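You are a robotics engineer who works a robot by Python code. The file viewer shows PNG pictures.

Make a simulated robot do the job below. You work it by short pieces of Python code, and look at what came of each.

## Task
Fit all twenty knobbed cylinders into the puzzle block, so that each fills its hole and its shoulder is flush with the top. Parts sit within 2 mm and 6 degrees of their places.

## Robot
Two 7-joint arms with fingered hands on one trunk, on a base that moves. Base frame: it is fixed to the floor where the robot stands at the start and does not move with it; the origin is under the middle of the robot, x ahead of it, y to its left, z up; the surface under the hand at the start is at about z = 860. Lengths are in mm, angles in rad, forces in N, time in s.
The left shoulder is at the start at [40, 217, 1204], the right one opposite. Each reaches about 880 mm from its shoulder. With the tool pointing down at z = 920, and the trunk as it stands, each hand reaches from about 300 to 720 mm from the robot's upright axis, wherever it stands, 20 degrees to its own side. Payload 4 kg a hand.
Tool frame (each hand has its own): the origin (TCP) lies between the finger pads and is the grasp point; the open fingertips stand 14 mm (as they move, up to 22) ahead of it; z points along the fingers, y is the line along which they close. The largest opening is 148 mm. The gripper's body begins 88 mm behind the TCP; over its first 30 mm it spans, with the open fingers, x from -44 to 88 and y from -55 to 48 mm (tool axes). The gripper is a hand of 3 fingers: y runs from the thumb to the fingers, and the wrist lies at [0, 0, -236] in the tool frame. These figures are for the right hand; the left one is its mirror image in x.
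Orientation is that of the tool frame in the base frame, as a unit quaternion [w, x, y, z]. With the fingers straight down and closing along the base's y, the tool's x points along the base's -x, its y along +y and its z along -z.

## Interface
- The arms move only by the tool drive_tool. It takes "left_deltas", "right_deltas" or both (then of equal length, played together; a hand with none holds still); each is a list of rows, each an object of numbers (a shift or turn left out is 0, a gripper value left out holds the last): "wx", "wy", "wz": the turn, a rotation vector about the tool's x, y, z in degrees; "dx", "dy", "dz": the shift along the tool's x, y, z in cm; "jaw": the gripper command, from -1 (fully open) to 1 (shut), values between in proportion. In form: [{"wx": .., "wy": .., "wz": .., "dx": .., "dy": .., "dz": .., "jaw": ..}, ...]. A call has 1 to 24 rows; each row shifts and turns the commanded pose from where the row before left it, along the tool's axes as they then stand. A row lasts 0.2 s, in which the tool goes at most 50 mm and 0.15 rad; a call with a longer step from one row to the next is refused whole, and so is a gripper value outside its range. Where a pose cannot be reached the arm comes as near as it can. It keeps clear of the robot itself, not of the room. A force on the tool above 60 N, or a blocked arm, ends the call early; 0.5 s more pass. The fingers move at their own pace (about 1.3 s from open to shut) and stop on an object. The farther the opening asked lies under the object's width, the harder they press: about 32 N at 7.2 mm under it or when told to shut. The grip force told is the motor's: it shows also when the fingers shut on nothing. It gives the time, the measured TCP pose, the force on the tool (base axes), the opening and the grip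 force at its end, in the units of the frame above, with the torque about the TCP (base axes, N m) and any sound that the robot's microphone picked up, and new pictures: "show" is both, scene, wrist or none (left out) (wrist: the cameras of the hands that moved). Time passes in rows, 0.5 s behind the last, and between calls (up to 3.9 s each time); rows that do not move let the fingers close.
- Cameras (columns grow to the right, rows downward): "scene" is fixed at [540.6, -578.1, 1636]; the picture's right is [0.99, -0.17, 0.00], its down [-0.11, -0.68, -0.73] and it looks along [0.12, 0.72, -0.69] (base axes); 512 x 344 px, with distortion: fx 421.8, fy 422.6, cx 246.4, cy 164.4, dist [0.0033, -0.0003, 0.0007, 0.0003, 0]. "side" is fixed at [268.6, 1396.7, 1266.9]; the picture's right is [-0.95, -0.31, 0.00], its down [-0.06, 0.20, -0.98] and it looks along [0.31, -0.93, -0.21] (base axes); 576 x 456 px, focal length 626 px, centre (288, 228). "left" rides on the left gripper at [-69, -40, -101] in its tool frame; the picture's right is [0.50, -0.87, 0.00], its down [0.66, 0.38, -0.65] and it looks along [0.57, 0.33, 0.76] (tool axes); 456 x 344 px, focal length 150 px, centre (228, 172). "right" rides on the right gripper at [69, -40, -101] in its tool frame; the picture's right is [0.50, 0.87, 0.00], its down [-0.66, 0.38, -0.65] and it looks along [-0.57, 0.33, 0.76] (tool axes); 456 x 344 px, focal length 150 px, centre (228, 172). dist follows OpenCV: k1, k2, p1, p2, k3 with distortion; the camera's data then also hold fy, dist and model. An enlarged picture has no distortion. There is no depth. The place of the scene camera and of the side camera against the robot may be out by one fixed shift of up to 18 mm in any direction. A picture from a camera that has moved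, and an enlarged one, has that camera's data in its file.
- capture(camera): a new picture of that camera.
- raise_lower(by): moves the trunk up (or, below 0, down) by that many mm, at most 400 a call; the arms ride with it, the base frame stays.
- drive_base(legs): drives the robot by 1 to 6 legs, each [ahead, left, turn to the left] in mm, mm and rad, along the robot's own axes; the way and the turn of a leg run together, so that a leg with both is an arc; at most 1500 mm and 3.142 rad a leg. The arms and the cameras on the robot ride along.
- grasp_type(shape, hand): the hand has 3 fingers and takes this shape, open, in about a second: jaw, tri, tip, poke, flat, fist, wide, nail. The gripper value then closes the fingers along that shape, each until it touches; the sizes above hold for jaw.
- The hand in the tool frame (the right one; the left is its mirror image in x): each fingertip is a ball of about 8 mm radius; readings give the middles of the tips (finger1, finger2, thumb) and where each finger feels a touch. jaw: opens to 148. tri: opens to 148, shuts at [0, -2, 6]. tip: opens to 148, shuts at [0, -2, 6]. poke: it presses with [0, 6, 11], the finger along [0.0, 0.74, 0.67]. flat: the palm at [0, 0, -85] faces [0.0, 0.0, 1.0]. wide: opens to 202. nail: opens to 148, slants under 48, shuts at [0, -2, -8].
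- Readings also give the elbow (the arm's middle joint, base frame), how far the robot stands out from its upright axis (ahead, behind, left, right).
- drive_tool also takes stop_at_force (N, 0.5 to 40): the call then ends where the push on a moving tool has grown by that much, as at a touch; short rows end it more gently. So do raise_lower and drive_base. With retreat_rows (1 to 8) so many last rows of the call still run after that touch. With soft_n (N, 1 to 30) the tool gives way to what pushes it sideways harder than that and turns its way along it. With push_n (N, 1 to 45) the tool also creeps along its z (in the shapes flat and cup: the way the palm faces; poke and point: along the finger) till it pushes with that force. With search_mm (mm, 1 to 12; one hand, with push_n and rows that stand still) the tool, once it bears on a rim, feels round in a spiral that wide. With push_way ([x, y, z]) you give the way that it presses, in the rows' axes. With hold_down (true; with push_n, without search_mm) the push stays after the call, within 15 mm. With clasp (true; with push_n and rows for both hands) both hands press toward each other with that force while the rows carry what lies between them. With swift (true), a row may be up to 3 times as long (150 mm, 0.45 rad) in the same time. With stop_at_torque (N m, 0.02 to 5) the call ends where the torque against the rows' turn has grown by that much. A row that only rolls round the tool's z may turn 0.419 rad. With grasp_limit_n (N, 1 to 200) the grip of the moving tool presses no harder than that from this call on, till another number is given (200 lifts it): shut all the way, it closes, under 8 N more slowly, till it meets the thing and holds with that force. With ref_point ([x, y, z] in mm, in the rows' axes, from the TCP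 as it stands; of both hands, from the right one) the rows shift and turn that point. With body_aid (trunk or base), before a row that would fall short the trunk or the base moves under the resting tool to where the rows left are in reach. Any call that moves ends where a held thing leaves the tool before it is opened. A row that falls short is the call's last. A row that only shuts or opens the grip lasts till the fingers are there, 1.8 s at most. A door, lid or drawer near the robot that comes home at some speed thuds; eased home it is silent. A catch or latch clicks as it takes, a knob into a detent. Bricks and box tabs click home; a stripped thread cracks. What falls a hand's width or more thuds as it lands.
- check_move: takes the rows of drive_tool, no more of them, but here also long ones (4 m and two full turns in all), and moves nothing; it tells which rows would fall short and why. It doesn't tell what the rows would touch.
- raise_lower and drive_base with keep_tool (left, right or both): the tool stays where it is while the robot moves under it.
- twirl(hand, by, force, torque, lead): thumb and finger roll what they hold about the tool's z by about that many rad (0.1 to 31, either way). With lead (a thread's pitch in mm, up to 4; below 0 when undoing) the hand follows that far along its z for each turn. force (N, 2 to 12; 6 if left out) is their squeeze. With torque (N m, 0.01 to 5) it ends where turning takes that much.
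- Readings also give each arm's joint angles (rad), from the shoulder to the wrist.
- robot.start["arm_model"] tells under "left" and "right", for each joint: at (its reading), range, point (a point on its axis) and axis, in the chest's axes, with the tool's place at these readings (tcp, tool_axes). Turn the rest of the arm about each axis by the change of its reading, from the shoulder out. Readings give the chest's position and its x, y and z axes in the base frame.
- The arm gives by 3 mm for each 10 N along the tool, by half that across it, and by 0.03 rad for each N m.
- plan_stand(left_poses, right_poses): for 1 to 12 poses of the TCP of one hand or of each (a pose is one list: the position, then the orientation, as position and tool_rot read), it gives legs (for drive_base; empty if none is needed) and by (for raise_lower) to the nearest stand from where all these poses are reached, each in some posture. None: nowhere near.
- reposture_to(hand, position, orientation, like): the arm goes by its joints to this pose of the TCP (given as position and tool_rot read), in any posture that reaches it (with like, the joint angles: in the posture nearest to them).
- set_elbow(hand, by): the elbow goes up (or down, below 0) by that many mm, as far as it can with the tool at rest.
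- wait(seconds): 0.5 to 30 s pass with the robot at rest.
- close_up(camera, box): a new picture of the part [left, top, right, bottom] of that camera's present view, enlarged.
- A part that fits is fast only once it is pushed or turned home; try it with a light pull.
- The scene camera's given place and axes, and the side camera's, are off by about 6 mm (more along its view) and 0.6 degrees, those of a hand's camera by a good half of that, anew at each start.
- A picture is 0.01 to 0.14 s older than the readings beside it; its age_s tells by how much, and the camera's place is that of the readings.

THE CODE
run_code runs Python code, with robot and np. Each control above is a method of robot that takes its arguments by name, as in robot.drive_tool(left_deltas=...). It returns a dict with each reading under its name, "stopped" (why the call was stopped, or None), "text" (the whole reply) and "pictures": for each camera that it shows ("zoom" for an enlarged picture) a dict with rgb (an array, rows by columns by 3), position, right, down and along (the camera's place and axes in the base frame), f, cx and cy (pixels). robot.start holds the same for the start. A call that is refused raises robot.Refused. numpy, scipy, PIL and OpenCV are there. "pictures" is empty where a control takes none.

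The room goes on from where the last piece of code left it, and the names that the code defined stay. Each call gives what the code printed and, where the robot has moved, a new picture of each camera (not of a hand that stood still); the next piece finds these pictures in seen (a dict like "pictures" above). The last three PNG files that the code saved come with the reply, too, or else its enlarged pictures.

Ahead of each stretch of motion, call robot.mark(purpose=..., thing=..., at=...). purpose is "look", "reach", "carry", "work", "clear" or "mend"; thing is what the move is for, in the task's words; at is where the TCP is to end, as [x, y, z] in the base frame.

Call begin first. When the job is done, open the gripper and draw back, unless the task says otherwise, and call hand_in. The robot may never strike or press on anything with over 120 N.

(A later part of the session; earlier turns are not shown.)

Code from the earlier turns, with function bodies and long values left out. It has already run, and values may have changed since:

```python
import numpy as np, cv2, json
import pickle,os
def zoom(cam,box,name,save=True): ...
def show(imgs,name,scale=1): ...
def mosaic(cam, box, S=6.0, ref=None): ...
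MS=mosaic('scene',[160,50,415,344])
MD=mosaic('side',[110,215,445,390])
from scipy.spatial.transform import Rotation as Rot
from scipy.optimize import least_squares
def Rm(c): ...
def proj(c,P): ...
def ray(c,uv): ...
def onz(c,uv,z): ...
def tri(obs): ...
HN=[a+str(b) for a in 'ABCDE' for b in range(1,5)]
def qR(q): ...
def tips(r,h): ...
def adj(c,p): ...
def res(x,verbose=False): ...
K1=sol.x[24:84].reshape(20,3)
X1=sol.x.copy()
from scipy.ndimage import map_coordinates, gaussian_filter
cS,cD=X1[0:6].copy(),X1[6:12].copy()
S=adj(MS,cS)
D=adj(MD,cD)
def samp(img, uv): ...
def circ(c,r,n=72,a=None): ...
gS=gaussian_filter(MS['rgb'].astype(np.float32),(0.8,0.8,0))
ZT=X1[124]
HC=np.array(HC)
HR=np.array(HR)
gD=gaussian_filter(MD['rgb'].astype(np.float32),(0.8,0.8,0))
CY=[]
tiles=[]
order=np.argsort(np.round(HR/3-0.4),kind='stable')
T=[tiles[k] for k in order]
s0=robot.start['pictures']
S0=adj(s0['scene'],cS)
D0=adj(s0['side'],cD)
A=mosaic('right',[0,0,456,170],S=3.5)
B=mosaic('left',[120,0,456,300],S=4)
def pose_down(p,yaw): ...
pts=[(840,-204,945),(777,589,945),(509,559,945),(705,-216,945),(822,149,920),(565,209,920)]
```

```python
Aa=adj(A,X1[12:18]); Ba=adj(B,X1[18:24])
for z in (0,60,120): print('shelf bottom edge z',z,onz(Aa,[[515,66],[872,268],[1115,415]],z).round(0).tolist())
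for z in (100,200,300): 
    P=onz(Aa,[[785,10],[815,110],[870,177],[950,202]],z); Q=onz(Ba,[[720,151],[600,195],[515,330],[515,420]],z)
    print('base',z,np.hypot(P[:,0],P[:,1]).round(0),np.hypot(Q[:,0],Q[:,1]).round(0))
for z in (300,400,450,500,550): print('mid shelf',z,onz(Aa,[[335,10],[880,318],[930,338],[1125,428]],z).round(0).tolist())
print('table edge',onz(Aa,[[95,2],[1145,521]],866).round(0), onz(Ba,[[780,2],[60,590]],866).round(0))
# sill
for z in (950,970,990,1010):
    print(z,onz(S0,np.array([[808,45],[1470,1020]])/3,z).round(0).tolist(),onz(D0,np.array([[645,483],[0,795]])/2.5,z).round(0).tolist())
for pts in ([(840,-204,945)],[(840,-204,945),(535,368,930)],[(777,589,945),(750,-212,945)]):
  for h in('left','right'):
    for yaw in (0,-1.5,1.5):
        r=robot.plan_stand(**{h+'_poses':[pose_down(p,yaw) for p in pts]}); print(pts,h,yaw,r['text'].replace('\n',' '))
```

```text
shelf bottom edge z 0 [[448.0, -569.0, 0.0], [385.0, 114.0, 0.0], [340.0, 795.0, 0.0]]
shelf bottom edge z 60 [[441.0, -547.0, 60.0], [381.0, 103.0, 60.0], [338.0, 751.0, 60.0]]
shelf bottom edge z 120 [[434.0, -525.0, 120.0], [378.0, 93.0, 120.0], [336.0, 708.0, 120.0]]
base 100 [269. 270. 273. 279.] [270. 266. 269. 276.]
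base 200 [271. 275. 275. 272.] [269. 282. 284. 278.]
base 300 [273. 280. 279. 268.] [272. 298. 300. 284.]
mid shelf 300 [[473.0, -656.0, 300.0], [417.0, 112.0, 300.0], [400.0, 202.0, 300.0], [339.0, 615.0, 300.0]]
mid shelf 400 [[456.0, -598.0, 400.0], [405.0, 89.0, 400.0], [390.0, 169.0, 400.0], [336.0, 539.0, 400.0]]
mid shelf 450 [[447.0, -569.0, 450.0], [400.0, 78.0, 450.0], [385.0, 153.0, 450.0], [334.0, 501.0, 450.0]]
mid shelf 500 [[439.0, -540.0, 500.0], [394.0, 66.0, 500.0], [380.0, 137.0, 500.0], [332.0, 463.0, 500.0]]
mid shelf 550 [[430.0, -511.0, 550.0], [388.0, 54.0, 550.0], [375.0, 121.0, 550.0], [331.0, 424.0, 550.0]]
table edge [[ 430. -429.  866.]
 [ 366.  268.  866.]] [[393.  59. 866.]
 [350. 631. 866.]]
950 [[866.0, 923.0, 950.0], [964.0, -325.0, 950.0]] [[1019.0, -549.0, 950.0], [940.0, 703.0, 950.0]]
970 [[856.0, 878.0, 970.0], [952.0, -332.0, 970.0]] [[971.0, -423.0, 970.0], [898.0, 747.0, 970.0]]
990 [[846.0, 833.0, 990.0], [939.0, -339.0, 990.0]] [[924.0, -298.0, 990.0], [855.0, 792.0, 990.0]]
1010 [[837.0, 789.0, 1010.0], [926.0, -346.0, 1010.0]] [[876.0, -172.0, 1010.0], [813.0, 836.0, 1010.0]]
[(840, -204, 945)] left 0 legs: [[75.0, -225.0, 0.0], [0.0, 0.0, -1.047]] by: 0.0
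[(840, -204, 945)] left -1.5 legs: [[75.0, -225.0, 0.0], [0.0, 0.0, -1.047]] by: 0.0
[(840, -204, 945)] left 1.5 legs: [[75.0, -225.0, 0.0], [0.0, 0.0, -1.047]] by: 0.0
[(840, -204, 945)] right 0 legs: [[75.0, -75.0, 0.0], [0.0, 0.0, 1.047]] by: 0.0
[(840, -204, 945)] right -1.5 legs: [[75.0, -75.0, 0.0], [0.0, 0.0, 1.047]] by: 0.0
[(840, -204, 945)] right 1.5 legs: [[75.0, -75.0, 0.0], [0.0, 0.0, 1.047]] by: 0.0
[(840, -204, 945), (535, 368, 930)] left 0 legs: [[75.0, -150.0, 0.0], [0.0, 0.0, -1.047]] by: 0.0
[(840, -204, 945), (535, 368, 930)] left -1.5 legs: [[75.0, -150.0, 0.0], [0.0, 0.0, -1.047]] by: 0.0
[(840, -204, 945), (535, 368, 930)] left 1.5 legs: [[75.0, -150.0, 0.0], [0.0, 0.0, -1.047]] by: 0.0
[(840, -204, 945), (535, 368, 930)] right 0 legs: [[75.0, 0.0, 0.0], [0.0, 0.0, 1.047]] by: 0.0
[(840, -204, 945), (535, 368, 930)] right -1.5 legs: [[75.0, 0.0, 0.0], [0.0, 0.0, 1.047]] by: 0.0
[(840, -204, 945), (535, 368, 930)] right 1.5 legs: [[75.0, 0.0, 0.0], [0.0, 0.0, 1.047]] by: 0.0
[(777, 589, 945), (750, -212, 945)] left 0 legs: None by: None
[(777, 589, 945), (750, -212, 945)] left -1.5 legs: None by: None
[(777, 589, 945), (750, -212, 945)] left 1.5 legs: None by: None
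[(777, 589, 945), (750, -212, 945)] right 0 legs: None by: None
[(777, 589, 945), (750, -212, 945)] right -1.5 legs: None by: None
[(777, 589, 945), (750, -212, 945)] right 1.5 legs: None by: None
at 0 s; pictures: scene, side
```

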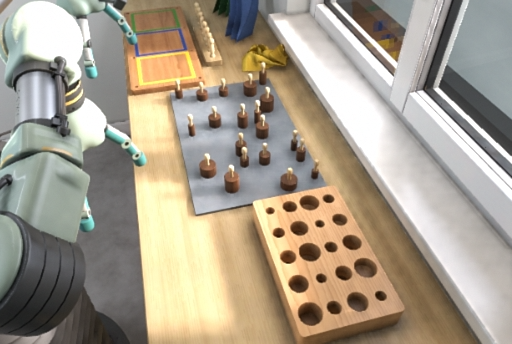

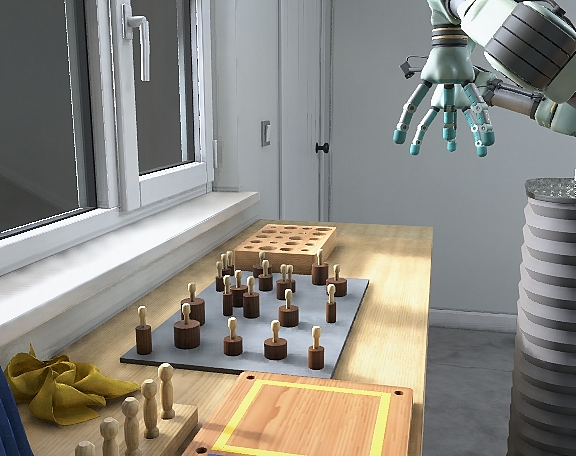

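```python
AM=robot.start['arm_model']
def fk(h,q):
    m=AM[h]; R=np.eye(3); t=np.zeros(3); pts=[]
    for i in range(7):
        a=np.array(m['axis'][i]); a/=np.linalg.norm(a); p=np.array(m['point'][i])
        pts.append(R@p+t)
        Ri=Rot.from_rotvec(a*(q[i]-m['at'][i])).as_matrix()
        t=R@(p-Ri@p)+t; R=R@Ri
    return R@np.array(m['tcp'])+t, R@np.array(m['tool_axes']).T, np.array(pts)
def Rdown(yaw): return Rot.from_euler('z',yaw).as_matrix()@np.diag([-1.,1,-1])
def ik(h,p,R,q0,w=0.5):
    rg=np.array(AM[h]['range'])
    def f(q):
        P,Rr,_=fk(h,q)
        return np.r_[P-p,200*Rot.from_matrix(Rr@R.T).as_rotvec(),w*(q-q0)]
    s=least_squares(f,np.clip(q0,rg[:,0]+.02,rg[:,1]-.02),bounds=(rg[:,0]+.01,rg[:,1]-.01))
    return s.x,np.linalg.norm(s.fun[:6])
q0=np.array(AM['left']['at'])
for q4 in (0.035,0.2,0.4,0.6,0.8,1.0):
    q=q0.copy(); q[3]=q4; _,_,pp=fk('left',q); print(q4,np.linalg.norm(pp[5]-pp[1]).round(1))
def tochest(p,b):
    Rz=Rot.from_euler('z',-b[2]).as_matrix(); return Rz@(np.array(p)-[b[0],b[1],0])-[4,0,1203.5]
YAW=np.radians(150)
b=(100,20,np.radians(-60))
q=q0.copy()
# continuous path from start to work
ps=fk('left',q0)[0]; pe=tochest((616,146,1000),b)
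for s in np.linspace(0,1,12):
    q,e=ik('left',ps+(pe-ps)*s,Rdown((YAW-b[2])*s),q); print(q.round(2),round(e,1),fk('left',q)[2][3].round(0))
qh=q.copy()
for P in [(840,-204,945),(705,-216,945),(684,27,945),(822,149,925),(565,209,930),(509,559,930),(579,539,930),(645,548,930),(728,540,940),(777,589,945)]:
    q=qh.copy()
    for s in np.linspace(0,1,8): q,e=ik('left',pe+(tochest(P,b)-pe)*s,Rdown(YAW-b[2]),q)
    print(P,q.round(2),round(e,1),fk('left',q)[2][3].round(0))
```

```text
0.035 643.9
0.2 645.8
0.4 642.3
0.6 632.5
0.8 616.6
1.0 594.5
[ 2.12  0.97 -1.47  2.03 -1.96  2.45 -1.34] 0.0 [231. 499. 127.]
[ 2.08  1.06 -1.42  2.12 -1.99  2.48 -1.03] 0.0 [212. 519. 105.]
[ 2.03  1.15 -1.39  2.2  -2.02  2.5  -0.73] 0.0 [189. 537.  85.]
[ 1.98  1.25 -1.36  2.26 -2.05  2.52 -0.45] 0.0 [162. 553.  65.]
[ 1.94  1.36 -1.34  2.32 -2.08  2.52 -0.18] 0.0 [130. 566.  47.]
[ 1.91  1.47 -1.34  2.36 -2.11  2.52  0.08] 0.0 [ 94. 576.  30.]
[ 1.89  1.59 -1.36  2.39 -2.15  2.5   0.33] 0.0 [ 55. 581.  15.]
[ 1.89  1.7  -1.41  2.41 -2.19  2.48  0.56] 0.0 [ 16. 581.   0.]
[ 1.91  1.82 -1.46  2.42 -2.25  2.48  0.77] 0.0 [-22. 577. -15.]
[ 1.93  1.92 -1.53  2.41 -2.33  2.48  0.97] 0.0 [-57. 568. -32.]
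[ 1.95  2.03 -1.58  2.38 -2.42  2.49  1.17] 0.0 [-88. 557. -49.]
[ 1.99  2.12 -1.64  2.34 -2.51  2.51  1.35] 0.0 [-114.  543.  -67.]
(840, -204, 945) [ 1.69  0.88 -1.99  0.85 -1.79  1.66  1.52] 0.0 [288. 480.  20.]
(705, -216, 945) [ 1.81  1.   -2.03  1.55 -1.89  1.57  2.13] 0.0 [251. 509.  42.]
(684, 27, 945) [ 2.31  1.77 -2.27  2.08 -2.36  2.05  1.76] 0.0 [ 12. 578. -46.]
(822, 149, 925) [ 2.19  1.82 -2.12  1.47 -2.37  1.97  1.13] 0.0 [-10. 575. -50.]
(565, 209, 930) [ 1.97  2.45 -1.78  2.45 -2.59  2.33  1.24] 0.0 [-205.  470. -107.]
(509, 559, 930) [ 1.83  2.56 -1.42  1.   -2.85  2.48 -0.46] 62.2 [-244.  442.  -68.]
(579, 539, 930) [ 1.9   2.56 -1.42  1.25 -2.85  2.42 -0.19] 26.9 [-239.  442.  -87.]
(645, 548, 930) [ 1.83  2.49 -1.49  1.19 -2.59  2.12  0.04] 0.0 [-228.  461.  -68.]
(728, 540, 940) [ 1.74  2.22 -1.57  0.82 -2.39  1.96  0.05] 0.0 [-158.  525.  -32.]
(777, 589, 945) [ 1.73  1.94 -1.49  0.19 -2.36  1.77 -0.2 ] 24.6 [-69. 567. -13.]
at 0 s; pictures: none, as the robot has not moved
```

```python
def mkrows(p0,R0,poses,jaws=None):
    rows=[]; p=np.array(p0,float); R=R0
    for k,(pn,Rn) in enumerate(poses):
        d=R.T@(np.array(pn)-p)/10; w=np.degrees(Rot.from_matrix(R.T@Rn).as_rotvec())
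        row=dict(dx=float(d[0]),dy=float(d[1]),dz=float(d[2]),wx=float(w[0]),wy=float(w[1]),wz=float(w[2]))
        if jaws is not None and jaws[k] is not None: row['jaw']=float(jaws[k])
        rows.append(row); p=np.array(pn,float); R=Rn
    return rows
def virt(P,b): return Rot.from_euler('z',-b[2]).as_matrix()@(np.array(P,float)-[b[0],b[1],0])
def test(h,b,yaw,pts):
    p0=robot.start[h+'_position']; R0_=qR(robot.start[h+'_tool_rot'])
    yr=yaw-b[2]
    poses=[(virt(pts[0],b)*.5+.5*np.array(p0),Rdown(yr/2))]+[(virt(P,b),Rdown(yr)) for P in pts]
    r=robot.check_move(**{h+'_deltas':mkrows(p0,R0_,poses)}); print(h,b[:2],round(np.degrees(b[2])),r['text'].replace('\n',' | ')[:700])
seqs=[[(616,146,1020),(616,146,938),(830,-82,1020),(830,-82,938),(728,540,1020),(728,540,932),(705,-216,1020),(705,-216,938)],
      [(616,146,1020),(509,559,1020),(509,559,926),(840,-204,1020),(840,-204,938),(535,368,930),(684,27,938),(565,209,926)]]
for s in seqs:
    test('right',(88,140,np.radians(65)),np.radians(100),s)
    test('right',(86,170,np.radians(55)),np.radians(100),s)
    test('left',(104,-30,np.radians(-48)),np.radians(150),s)
```

```text
right (88, 140) 65 every row is in reach | right fingertips at the last pose, as now bent (base frame): [[-144.0, -718.0, 932.0], [-28.0, -636.0, 932.0], [-15.0, -778.0, 932.0]]
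right (86, 170) 55 every row is in reach | right fingertips at the last pose, as now bent (base frame): [[-41.0, -750.0, 932.0], [60.0, -650.0, 932.0], [96.0, -787.0, 932.0]]
left (104, -30) -48 every row is in reach | left fingertips at the last pose, as now bent (base frame): [[484.0, 261.0, 934.0], [619.0, 305.0, 934.0], [513.0, 400.0, 934.0]]
right (88, 140) 65 every row is in reach | right fingertips at the last pose, as now bent (base frame): [[182.0, -411.0, 920.0], [298.0, -330.0, 921.0], [310.0, -471.0, 921.0]]
right (86, 170) 55 every row is in reach | right fingertips at the last pose, as now bent (base frame): [[227.0, -392.0, 921.0], [327.0, -292.0, 921.0], [364.0, -429.0, 921.0]]
left (104, -30) -48 left hand would fall short: row 4, 5 (row 4: joint 2, 5 at its end (1 is at the shoulder); short by 59.0 mm and 0.0 rad; another posture of the arm reaches the last pose; with body_aid the robot looks for a place from which the rows are in reach) | left fingertips at the last pose, as now bent (base frame): [[74.0, 441.0, 922.0], [209.0, 485.0, 922.0], [103.0, 580.0, 923.0]]
at 0 s; pictures: scene, side
```

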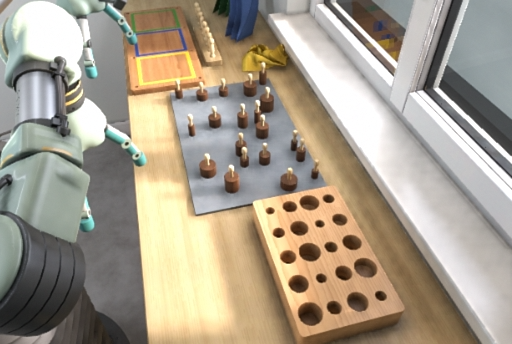

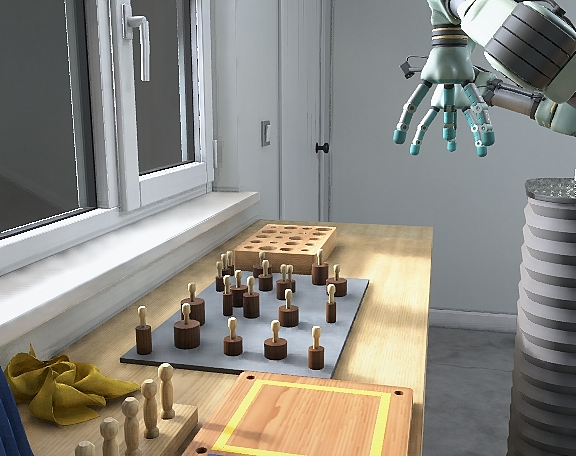

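```python
print('bench leg, cabinet, wall',onz(Ba,[[600,765],[560,830],[460,872],[380,893],[30,630]],0).round(0))
print(onz(Aa,[[1320,520],[1590,315]],0).round(0))
pickle.dump(dict(X1=X1,K1=K1,HC=HC,HR=HR,ZT=ZT),open('cal0.pkl','wb'))
```

```text
bench leg, cabinet, wall [[-1109.   489.     0.]
 [-1371.   734.     0.]
 [-1429.  1175.     0.]
 [-1400.  1529.     0.]
 [  157.  1606.     0.]]
[[ 252. 1535.    0.]
 [-314. 1495.    0.]]
at 0 s; pictures: none, as the robot has not moved
```

```python
def leg_to(cur,tgt):
    th=tgt[2]-cur[2]; d=np.array(tgt[:2])-np.array(cur[:2])
    a=-(cur[2]+th/2); v=np.array([[np.cos(a),-np.sin(a)],[np.sin(a),np.cos(a)]])@d/np.sinc(th/2/np.pi)
    return [float(v[0]),float(v[1]),float(th)]
leg=leg_to((0,0,0),(82,150,np.radians(65))); print(leg)
robot.mark(purpose='reach',thing='knobbed cylinders',at=[301,464,1149])
r=robot.drive_base(legs=[leg]); print(r['text']); last=r
```

```text
[158.09562484353415, 87.04336045046801, 1.1344640137963142]
t: 3.7
left_position: [-12.5, 593.6, 1196.1]
left_tool_rot: [-0.001, -0.536, 0.844, -0.001]
left_ft_force: [0.2, 0.5, -0.1]
left_torque: [-0.02, 0.02, -0.02]
left_width: 148.0
left_gripper_force: 0.0
left_shape: jaw
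left_fingertips: [[-70.8, 40.5, 5.6], [70.8, 41.6, 6.3], [-0.1, -82.2, 5.8]]
left_joint angles: [2.121, 0.967, -1.464, 2.039, -1.963, 2.45, -1.333]
left_elbow: [-271.8, 575.3, 1326.6]
right_position: [299.5, 463.0, 1149.1]
right_tool_rot: [-0.001, -0.537, 0.844, -0.002]
right_ft_force: [0.9, 0.6, -1.3]
right_torque: [-0.02, 0.01, -0.01]
right_width: 147.6
right_gripper_force: 0.0
right_shape: jaw
right_fingertips: [[71.2, 41.1, 5.5], [-70.6, 40.5, 5.9], [0.1, -81.5, 5.5]]
right_joint angles: [1.836, 0.405, -1.265, 1.99, -2.021, 2.316, 2.395]
right_elbow: [540.1, 343.8, 1304.6]
trunk travel left (down, up): [-375.0, 131.0]
robot x, y, heading: [80.2, 151.8, 1.135]
stands out: [460.0, 276.0, 570.0, 399.0]
chest position: [81.4, 154.8, 1204.4]
chest axes: [[0.4244, 0.9055, -0.0042], [-0.9055, 0.4244, -0.0014], [0.0005, 0.0045, 1.0]]
at 4 s; pictures: scene, right, left, side
```

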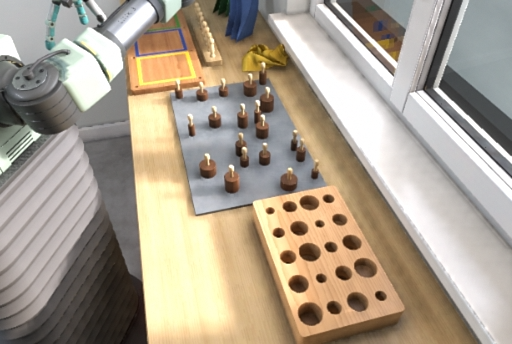

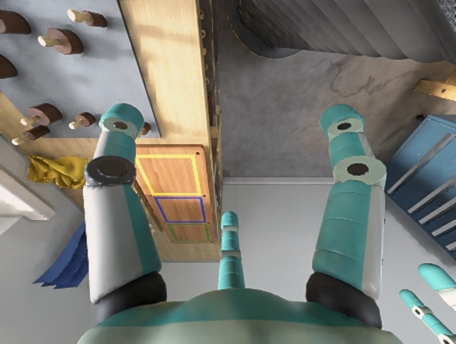

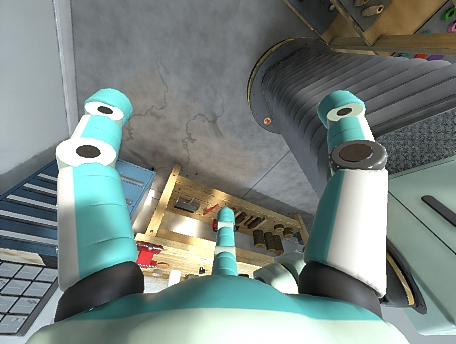

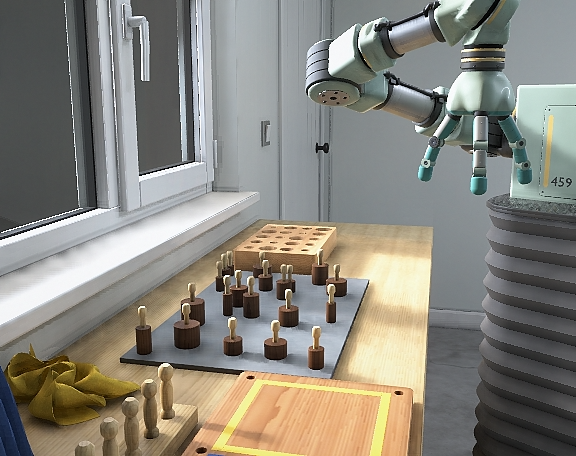

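```python
VIEWS=[]
def wristview(r,box=(0,0,456,344),S=4.0,tag=''):
    m=mosaic('right',list(box),S=S); m['p']=np.array(r['right_position']); m['R']=qR(r['right_tool_rot']); m['tag']=tag
    VIEWS.append(m); return m
wristview(last,(0,0,200,200),5,'stand')
show(VIEWS[-1]['rgb'],'a.png')
YAW=np.radians(100); RW=Rdown(YAW)
def jawof(w): return 1-2*w/148.
def pos(r): return np.array(r['right_position'],float)
def ori(r): return qR(r['right_tool_rot'])
def timed(path,vmax=42.,acc=14.,v0=0,v1=0):
    # path: dense polyline -> row points with a trapezoid speed (mm per row)
    path=np.array(path); s=np.r_[0,np.cumsum(np.linalg.norm(np.diff(path,axis=0),axis=1))]; L=s[-1]
    ss=np.linspace(0,L,400); v=np.minimum(vmax,np.minimum(np.sqrt(v0**2+2*acc*ss+4),np.sqrt(v1**2+2*acc*(L-ss)+4)))
    t=np.r_[0,np.cumsum(np.diff(ss)/(0.5*(v[1:]+v[:-1])))]; n=max(1,int(np.ceil(t[-1])))
    sk=np.interp(np.linspace(0,t[-1],n+1)[1:],t,ss)
    return np.array([np.interp(sk,s,path[:,k]) for k in range(3)]).T
def rounded(way,rad):
    way=[np.array(w,float) for w in way]; out=[way[0]]
    for k in range(1,len(way)-1):
        a,b,c=way[k-1],way[k],way[k+1]; ra,rc=rad[k-1]
        la,lc=np.linalg.norm(a-b),np.linalg.norm(c-b)
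        A_=b+(a-b)/la*min(ra,la); C_=b+(c-b)/lc*min(rc,lc)
        for t in np.linspace(0,1,25): out.append((1-t)**2*A_+2*t*(1-t)*b+t*t*C_)
    out.append(way[-1]); return np.array(out)
def brief(r):
    R=ori(r); e=np.degrees(Rot.from_matrix(R@RW.T).as_rotvec())
    print('t',r['t'],'stop',r['stopped'],'p',pos(r),'rot',e.round(2),'F',r['right_ft_force'],'w',r['right_width'],'gf',r['right_gripper_force'],'q',r['right_joint angles'],'el',r['right_elbow'])
p0=pos(last); Ra=ori(last)
tgt=np.array([K1[8,0],K1[8,1],K1[8,2]+40])
P=timed(rounded([p0,[tgt[0],tgt[1],1075],tgt],[(200,70)]))
n=len(P); rv=Rot.from_matrix(RW@Ra.T).as_rotvec()
fr=np.clip(np.arange(1,n+1)/(n-2),0,1); fr=fr*fr*(3-2*fr)
poses=[(P[k],Rot.from_rotvec(rv*fr[k]).as_matrix()@Ra) for k in range(n)]
rows=mkrows(p0,Ra,poses,[-1+(jawof(30)+1)*f for f in fr])
print(n,robot.check_move(right_deltas=rows)['text'])
robot.mark(purpose='reach',thing='knobbed cylinder',at=tgt.tolist())
last=robot.drive_tool(right_deltas=rows); print(last['text']); brief(last); print(tgt)
CMD=tgt.copy()
wristview(last,tag='hover9'); show(VIEWS[-1]['rgb'],'b.png',0.9)
```

```text
12 every row is in reach
right fingertips at the last pose, as now bent (base frame): [[577.0, 323.0, 970.0], [552.0, 463.0, 970.0], [686.0, 414.0, 970.0]]
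t: 7.4
left_position: [-10.2, 591.5, 1197.6]
left_tool_rot: [-0.001, -0.536, 0.844, -0.001]
left_ft_force: [-0.4, 0.5, -0.4]
left_torque: [0.02, 0.02, 0.0]
left_width: 148.0
left_gripper_force: 0.1
left_shape: jaw
left_fingertips: [[-70.8, 40.5, 5.6], [70.8, 41.6, 6.3], [-0.1, -82.2, 5.8]]
left_joint angles: [2.121, 0.967, -1.464, 2.037, -1.963, 2.45, -1.333]
left_elbow: [-269.4, 573.1, 1329.4]
right_position: [605.2, 401.8, 976.2]
right_tool_rot: [0.0, 0.766, -0.643, -0.001]
right_ft_force: [0.3, 0.1, 0.3]
right_torque: [0.0, 0.0, -0.04]
right_width: 30.6
right_gripper_force: 0.0
right_shape: jaw
right_fingertips: [[20.0, 11.1, 6.1], [-19.6, 11.3, 6.2], [0.1, -22.8, 5.8]]
right_joint angles: [1.644, 1.133, -1.637, 1.883, -2.147, 1.892, 1.101]
right_elbow: [659.4, 125.2, 1218.9]
right joints allow a turn about the tool's z of: [2.443, -4.189]
trunk travel left (down, up): [-375.0, 131.0]
robot x, y, heading: [80.2, 151.8, 1.135]
stands out: [503.0, 276.0, 568.0, 604.0]
chest position: [83.4, 152.5, 1203.6]
chest axes: [[0.4245, 0.9054, -0.0037], [-0.9054, 0.4245, 0.0003], [0.0019, 0.0033, 1.0]]
t 7.4 stop None p [605.2 401.8 976.2] rot [ 0.07  0.09 -0.02] F [0.3, 0.1, 0.3] w 30.6 gf 0.0 q [1.644, 1.133, -1.637, 1.883, -2.147, 1.892, 1.101] el [659.4, 125.2, 1218.9]
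[602.968 401.61  975.297]
at 7 s; pictures: scene, right, side, a.png, b.png
```

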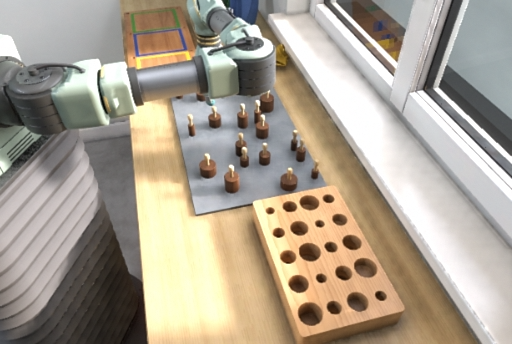

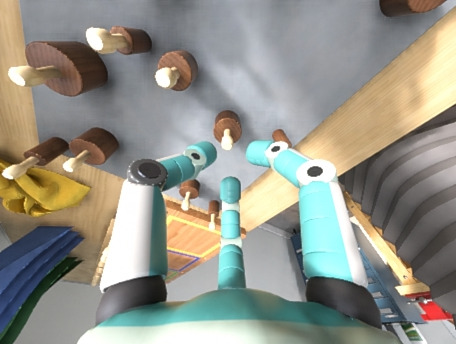

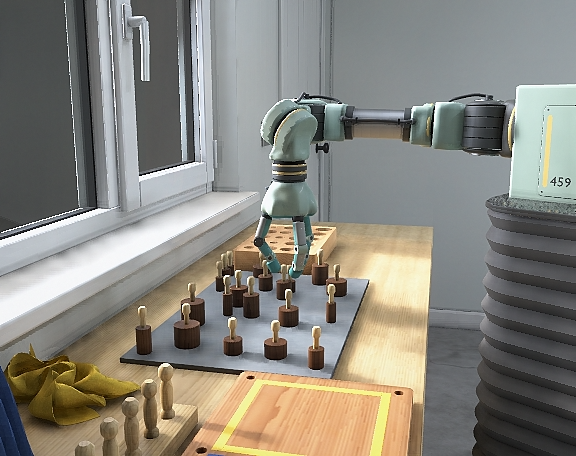

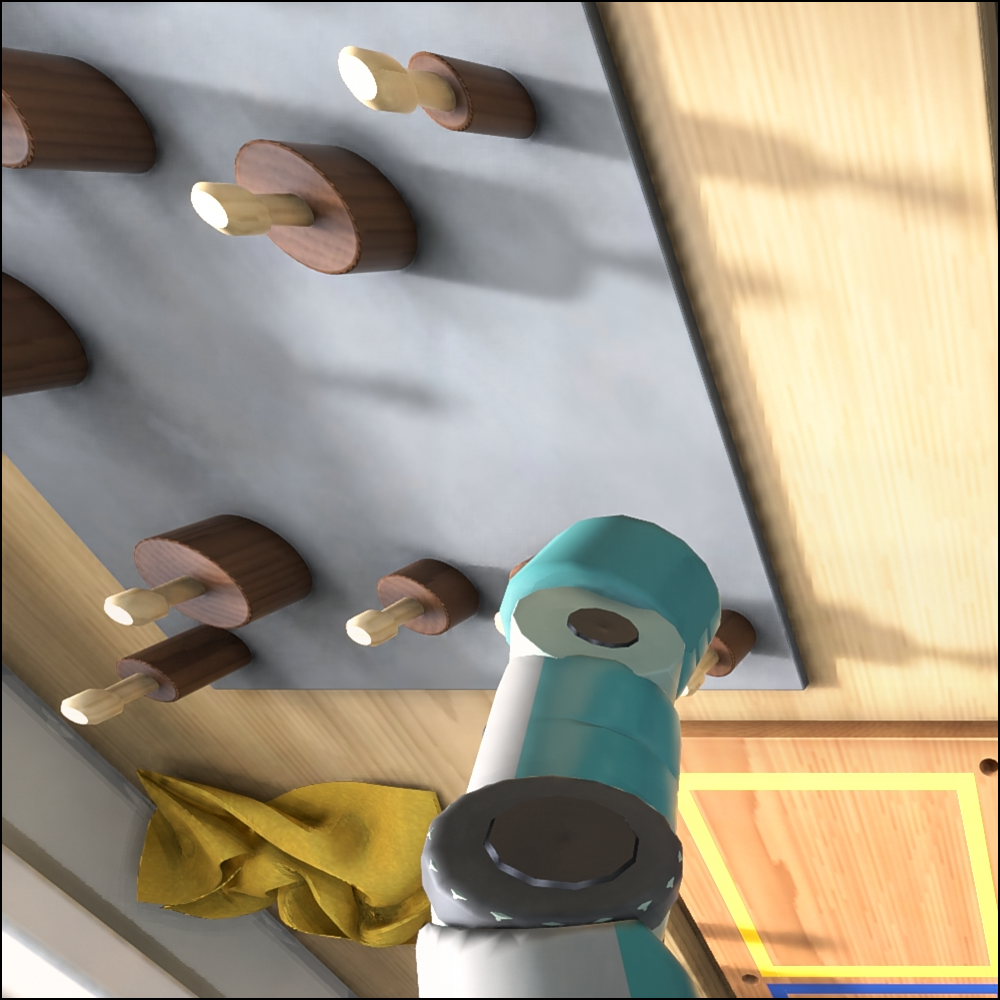

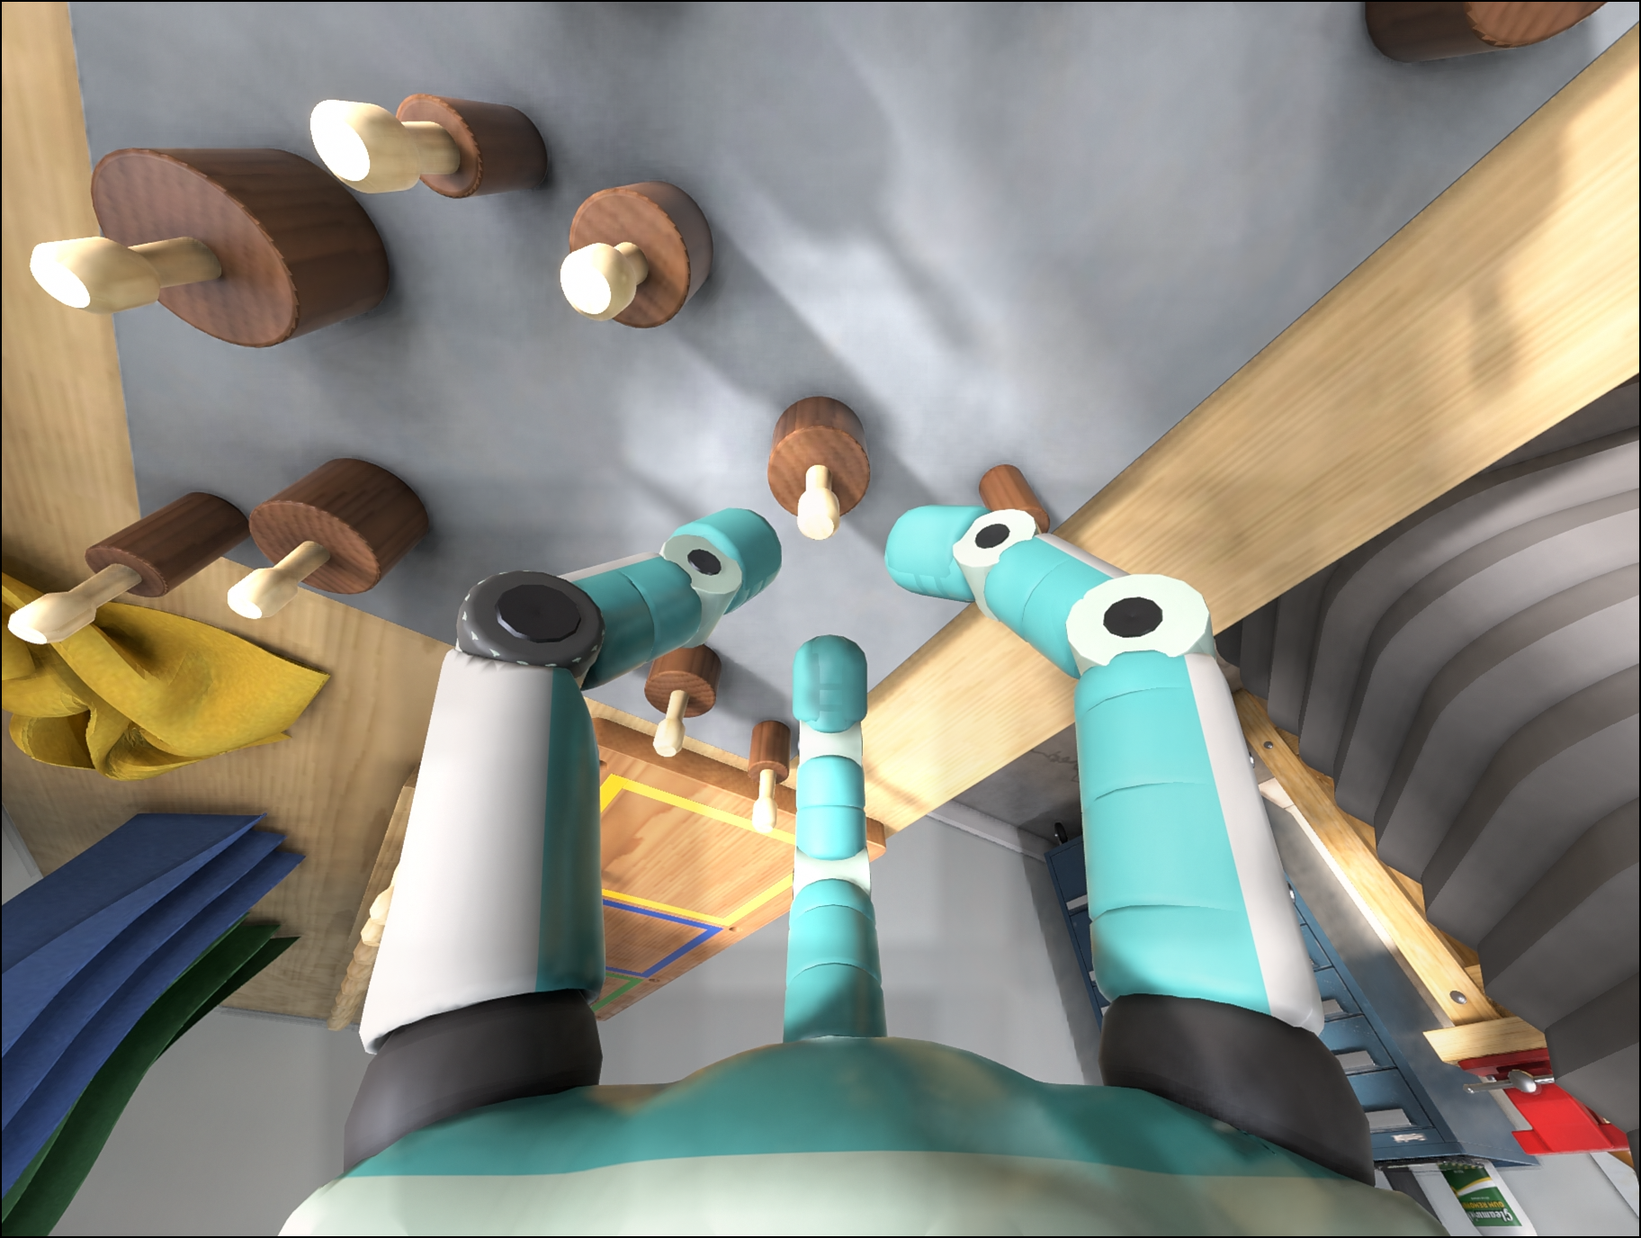

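```python
DIA={17:0,15:0,10:0,7:0,13:1,1:1,16:1,5:1,3:2,14:2,12:2,8:2,2:3,9:3,11:3,19:3,18:4,20:4,4:4,6:4}
HGT={17:24,15:30,10:36,7:42,13:24,1:30,16:36,5:42,3:24,14:30,12:36,8:42,2:24,9:30,11:36,19:42,18:24,20:30,4:36,6:42}
DEST={17:'D2',13:'B1',1:'C3',16:'A4',5:'E2',3:'B4',14:'A2',12:'D3',8:'C1',2:'E3',9:'D1',11:'B2',19:'C4',18:'D4',20:'A3',4:'E1',6:'C2'}
MOD=dict(C=K1[:,:2].copy(),H=HC.copy(),zm=873.0,zt=ZT,rc=np.array([8.75,11.75,14.75,17.7,20.65]),rh=np.array([10.25,13.2,16.2,19.1,22.05]))
HD_=np.round((HR-10.25)/2.95).astype(int)
onmat=set(range(1,21)); filled={}
def cyl_pts(cam,c,z0,h,r,n=28):
    # silhouette points (offset dirs, heights) for an upright cylinder; returns ang,z,tangent
    v=cam['position'][:2]-c; d=np.linalg.norm(v); a0=np.arctan2(v[1],v[0])
    if d<=r*1.05:
        a=np.linspace(0,2*np.pi,2*n,endpoint=False); return a,np.full(len(a),h-0.4),np.zeros(len(a))
    al=np.arccos(r/d)
    ab=a0+np.linspace(-al,al,n)[2:-2]; at=a0+np.pi+np.linspace(-(np.pi-al),np.pi-al,n)[2:-2]
    m=8; zs=np.linspace(2,h-2,m)
    a=np.r_[ab,at,np.full(m,a0+al),np.full(m,a0-al)]
    z=np.r_[np.full(len(ab),0.6),np.full(len(at),h-0.6),zs,zs]
    return a,z,np.r_[np.zeros(len(ab)+len(at)),np.ones(2*m)]
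def hullmask(cam,circles,shape):
    P=np.vstack([circ(c,r,24) for c,r in circles]); q=(P-cam['position'])@Rm(cam)[2]
    if q.min()<15: return None
    return cv2.convexHull(np.clip(proj(cam,P),-2e4,2e4).astype(np.float32))
def occluders(cam,M):
    L=[]
    for i in onmat:
        c=M['C'][i-1]; z=M['zm']; h=HGT[i]; r=M['rc'][DIA[i]]
        L.append((('c',i),np.r_[c,z+h/2],hullmask(cam,[(np.r_[c,z],r+1),(np.r_[c,z+h],r+1)],None)))
        L.append((('k',i),np.r_[c,z+h],hullmask(cam,[(np.r_[c,z+h],6),(np.r_[c,z+h+18],8),(np.r_[c,z+h+33],8)],None)))
    for j in filled:
        c=M['H'][j]; z=M['zt']
        L.append((('kh',j),np.r_[c,z],hullmask(cam,[(np.r_[c,z],6),(np.r_[c,z+18],8),(np.r_[c,z+33],8)],None)))
    return [l for l in L if l[2] is not None]
def measure(cam,M,rng,mask=None,use='ch'):
    if 'g' not in cam: cam['g']=gaussian_filter(cam['rgb'].astype(np.float32),(0.8,0.8,0))
    g=cam['g']; Hh,Ww=g.shape[:2]; occ=occluders(cam,M); out=[]
    items=[('c',i) for i in sorted(onmat) if 'c' in use]+[('h',j) for j in range(20) if 'h' in use]
    for kind,i in items:
        if kind=='c':
            c=M['C'][i-1]; r=M['rc'][DIA[i]]; a,z,ty=cyl_pts(cam,c,M['zm'],HGT[i],r); z0=M['zm']
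        else:
            c=M['H'][i]; r=M['rh'][HD_[i]]; a=np.linspace(0,2*np.pi,48,endpoint=False); z=np.zeros(48); ty=np.zeros(48); z0=M['zt']
        u=np.c_[np.cos(a),np.sin(a),np.zeros(len(a))]; P=np.r_[c,z0]+r*u+np.c_[0*z,0*z,z]
        if ((P-cam['position'])@Rm(cam)[2]).min()<20: continue
        T=np.where(ty[:,None]>0,[0,0,1.],np.c_[-u[:,1],u[:,0],0*a])
        uv=proj(cam,P); t=proj(cam,P+0.05*T)-uv; nrm=np.c_[t[:,1],-t[:,0]]; nrm/=np.linalg.norm(nrm,axis=1,keepdims=True)+1e-12
        cen=uv.mean(0); nrm*=np.sign(((uv-cen)*nrm).sum(1))[:,None]
        ok=(uv[:,0]>rng+4)&(uv[:,0]<Ww-rng-4)&(uv[:,1]>rng+4)&(uv[:,1]<Hh-rng-4)
        if ok.sum()<6: continue
        for name,oc,hl in occ:
            if name==(kind,i): continue
            x0,y0,w,h=cv2.boundingRect(hl)
            for k in np.where(ok&(uv[:,0]>x0-3)&(uv[:,0]<x0+w+3)&(uv[:,1]>y0-3)&(uv[:,1]<y0+h+3))[0]:
                if cv2.pointPolygonTest(hl,(float(uv[k,0]),float(uv[k,1])),True)>-2: ok[k]=False
        if mask is not None: ok&=samp(mask.astype(np.float32),uv)<0.01
        if ok.sum()<6: continue
        s=np.arange(-rng,rng+.01,0.25); I=samp(g,uv[:,None,:]+s[None,:,None]*nrm[:,None,:])
        ch=I[...,2] if kind=='c' else I.mean(2)
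        gr=gaussian_filter(np.gradient(ch,axis=1)*4,(0,1.5))
        k=np.argmax(gr,1); gm=gr[np.arange(len(k)),k]; ok&=(gm>2.5)&(k>0)&(k<len(s)-1)
        if kind=='c':
            inn=samp(g,uv+(s[k]-3)[:,None]*nrm); ok&=inn[:,0]>inn[:,2]+3
            outc=samp(g,uv+(s[k]+4)[:,None]*nrm); ok&=outc[:,1]<outc[:,0]+25
        if ok.sum()<6: continue
        e=uv+s[k][:,None]*nrm
        for kk in np.where(ok)[0]: out.append((kind=='h',i-1 if kind=='c' else i,DIA[i] if kind=='c' else HD_[i],a[kk],z[kk],*e[kk],*nrm[kk]))
    return np.array(out,float).reshape(-1,9)
def modelpts(E,M):
    ish=E[:,0]>0; i=E[:,1].astype(int); d=E[:,2].astype(int)
    c=np.where(ish[:,None],M['H'][i],M['C'][i]); r=np.where(ish,M['rh'][d],M['rc'][d]); z=np.where(ish,M['zt'],M['zm'])+E[:,4]
    return np.c_[c[:,0]+r*np.cos(E[:,3]),c[:,1]+r*np.sin(E[:,3]),z]
def eres(cam,E,M,b=(0,0)): return ((proj(cam,modelpts(E,M))-E[:,5:7])*E[:,7:9]).sum(1)+np.where(E[:,0]>0,b[1],b[0])
def fitpose(cam,M,p0=np.zeros(6),rngs=(14,7,4,3),mask=None,use='ch',sp=4,sr=0.008):
    p=np.r_[p0,0,0]
    if 'g' not in cam: cam['g']=gaussian_filter(cam['rgb'].astype(np.float32),(0.8,0.8,0))
    for rng in rngs:
        E=measure(adj(cam,p),M,rng,mask,use)
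        f=least_squares(lambda x:np.r_[eres(adj(cam,x),E,M,x[6:]),(x[:3]-p0[:3])/sp,(x[3:6]-p0[3:6])/sr,x[6:]],p,loss='cauchy',f_scale=max(0.5,rng/6),x_scale=[1,1,1,.003,.003,.003,1,1]); p=f.x
    rr=f.fun[:len(E)]
    return p,E,rr
def overlay(cam,E,M,rr=None):
    im=cam['rgb'].copy(); uv=proj(cam,modelpts(E,M))
    for k,u in enumerate(uv): cv2.circle(im,(int(u[0]),int(u[1])),1,(0,255,0) if rr is None or abs(rr[k])<1.2 else (255,0,0),-1)
    return im
for v in VIEWS:
    p,E,rr=fitpose(v,MOD,rngs=(22,12,6,3)); print(v['tag'],p,len(E),np.median(np.abs(rr))); v['adj']=p
show(overlay(adj(VIEWS[1],VIEWS[1]['adj']),E,MOD,rr)[:950,:1300],'a.png')
zz=zoom('side',[240,200,336,276+50],'sd'); show(zz['rgb'],'b.png',2)
```

```text
stand [ 4.357 -6.761 -5.443  0.003  0.004 -0.002 -0.521  0.   ] 331 0.2773793044635051
hover9 [ 0.4   -4.631 -3.153  0.001  0.002 -0.001 -0.866  0.   ] 406 0.40504468439936603
at 7 s; pictures: a.png, b.png
```

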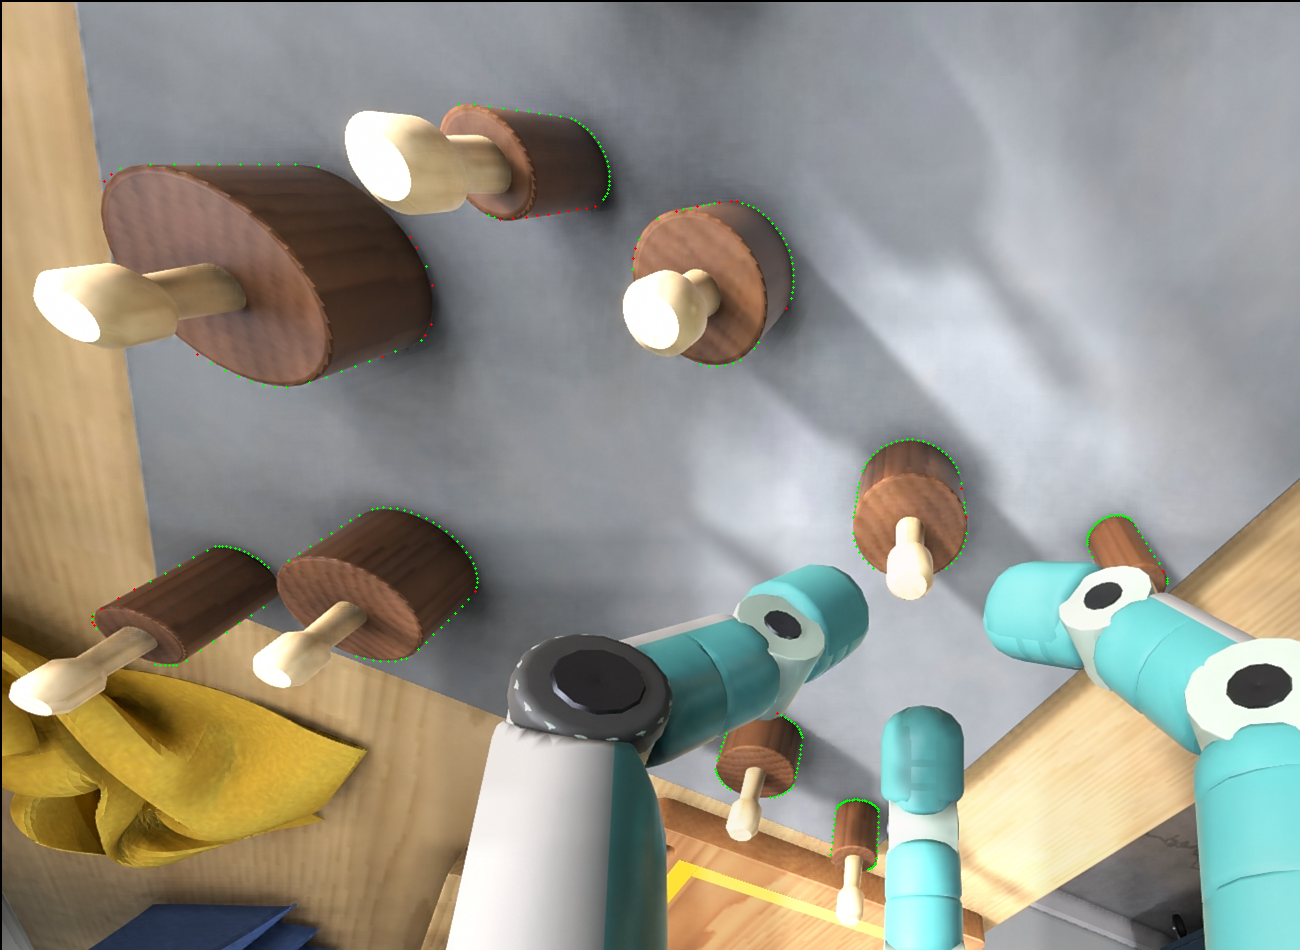

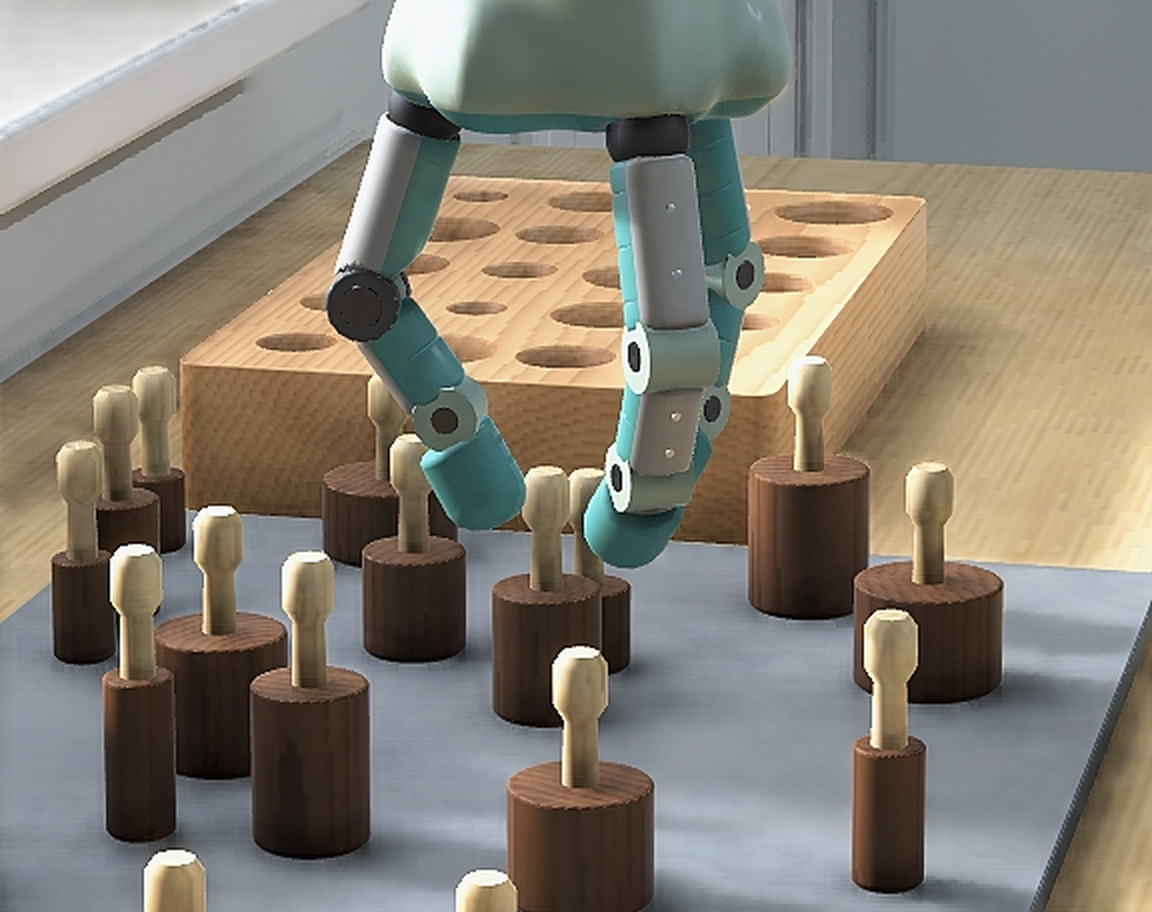

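```python
v=VIEWS[1]
def toolcam(v):
    # camera in tool frame as given
    R=v['R']; c=dict(v); c['position']=R.T@(v['position']-v['p']); 
    for k in('right','down','along'): c[k]=R.T@v[k]
    return c
for vv in VIEWS: tc=toolcam(vv); print(tc['position'],tc['right'],tc['down'],tc['along'])
Wz=mosaic('right',[120,120,340,230],S=6); Wz['p']=v['p']; Wz['R']=v['R']; tc=toolcam(Wz)
im=Wz['rgb'].copy()
for T in last['right_fingertips']:
    u=proj(tc,T); d=np.linalg.norm(np.array(T)-tc['position']); print(u)
    cv2.circle(im,(int(u[0]),int(u[1])),int(8*tc['f']/d),(255,0,0),1); cv2.circle(im,(int(u[0]),int(u[1])),2,(255,0,0),-1)
show(im,'a.png',1.25)
Dz=mosaic('side',[245,215,335,320]); Dc=adj(Dz,cD); im=Dz['rgb'].copy()
for T in tips(last,'right'):
    u=proj(Dc,T); d=np.linalg.norm(np.array(T)-Dc['position']); print(u)
    cv2.circle(im,(int(u[0]),int(u[1])),int(8*Dc['f']/d),(255,0,0),1)
show(im,'b.png',2)
```

```text
[  67.023  -42.108 -101.047] [0.5   0.866 0.002] [-0.654  0.379 -0.654] [-0.567  0.326  0.756]
[  69.228  -40.462 -101.258] [ 0.5    0.866 -0.001] [-0.655  0.377 -0.655] [-0.567  0.328  0.755]
[790.649 178.708]
[650.249 355.901]
[510.048 181.787]
[301.281 316.833]
[283.676 353.97 ]
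[174.953 329.529]
at 7 s; pictures: a.png, b.png
```

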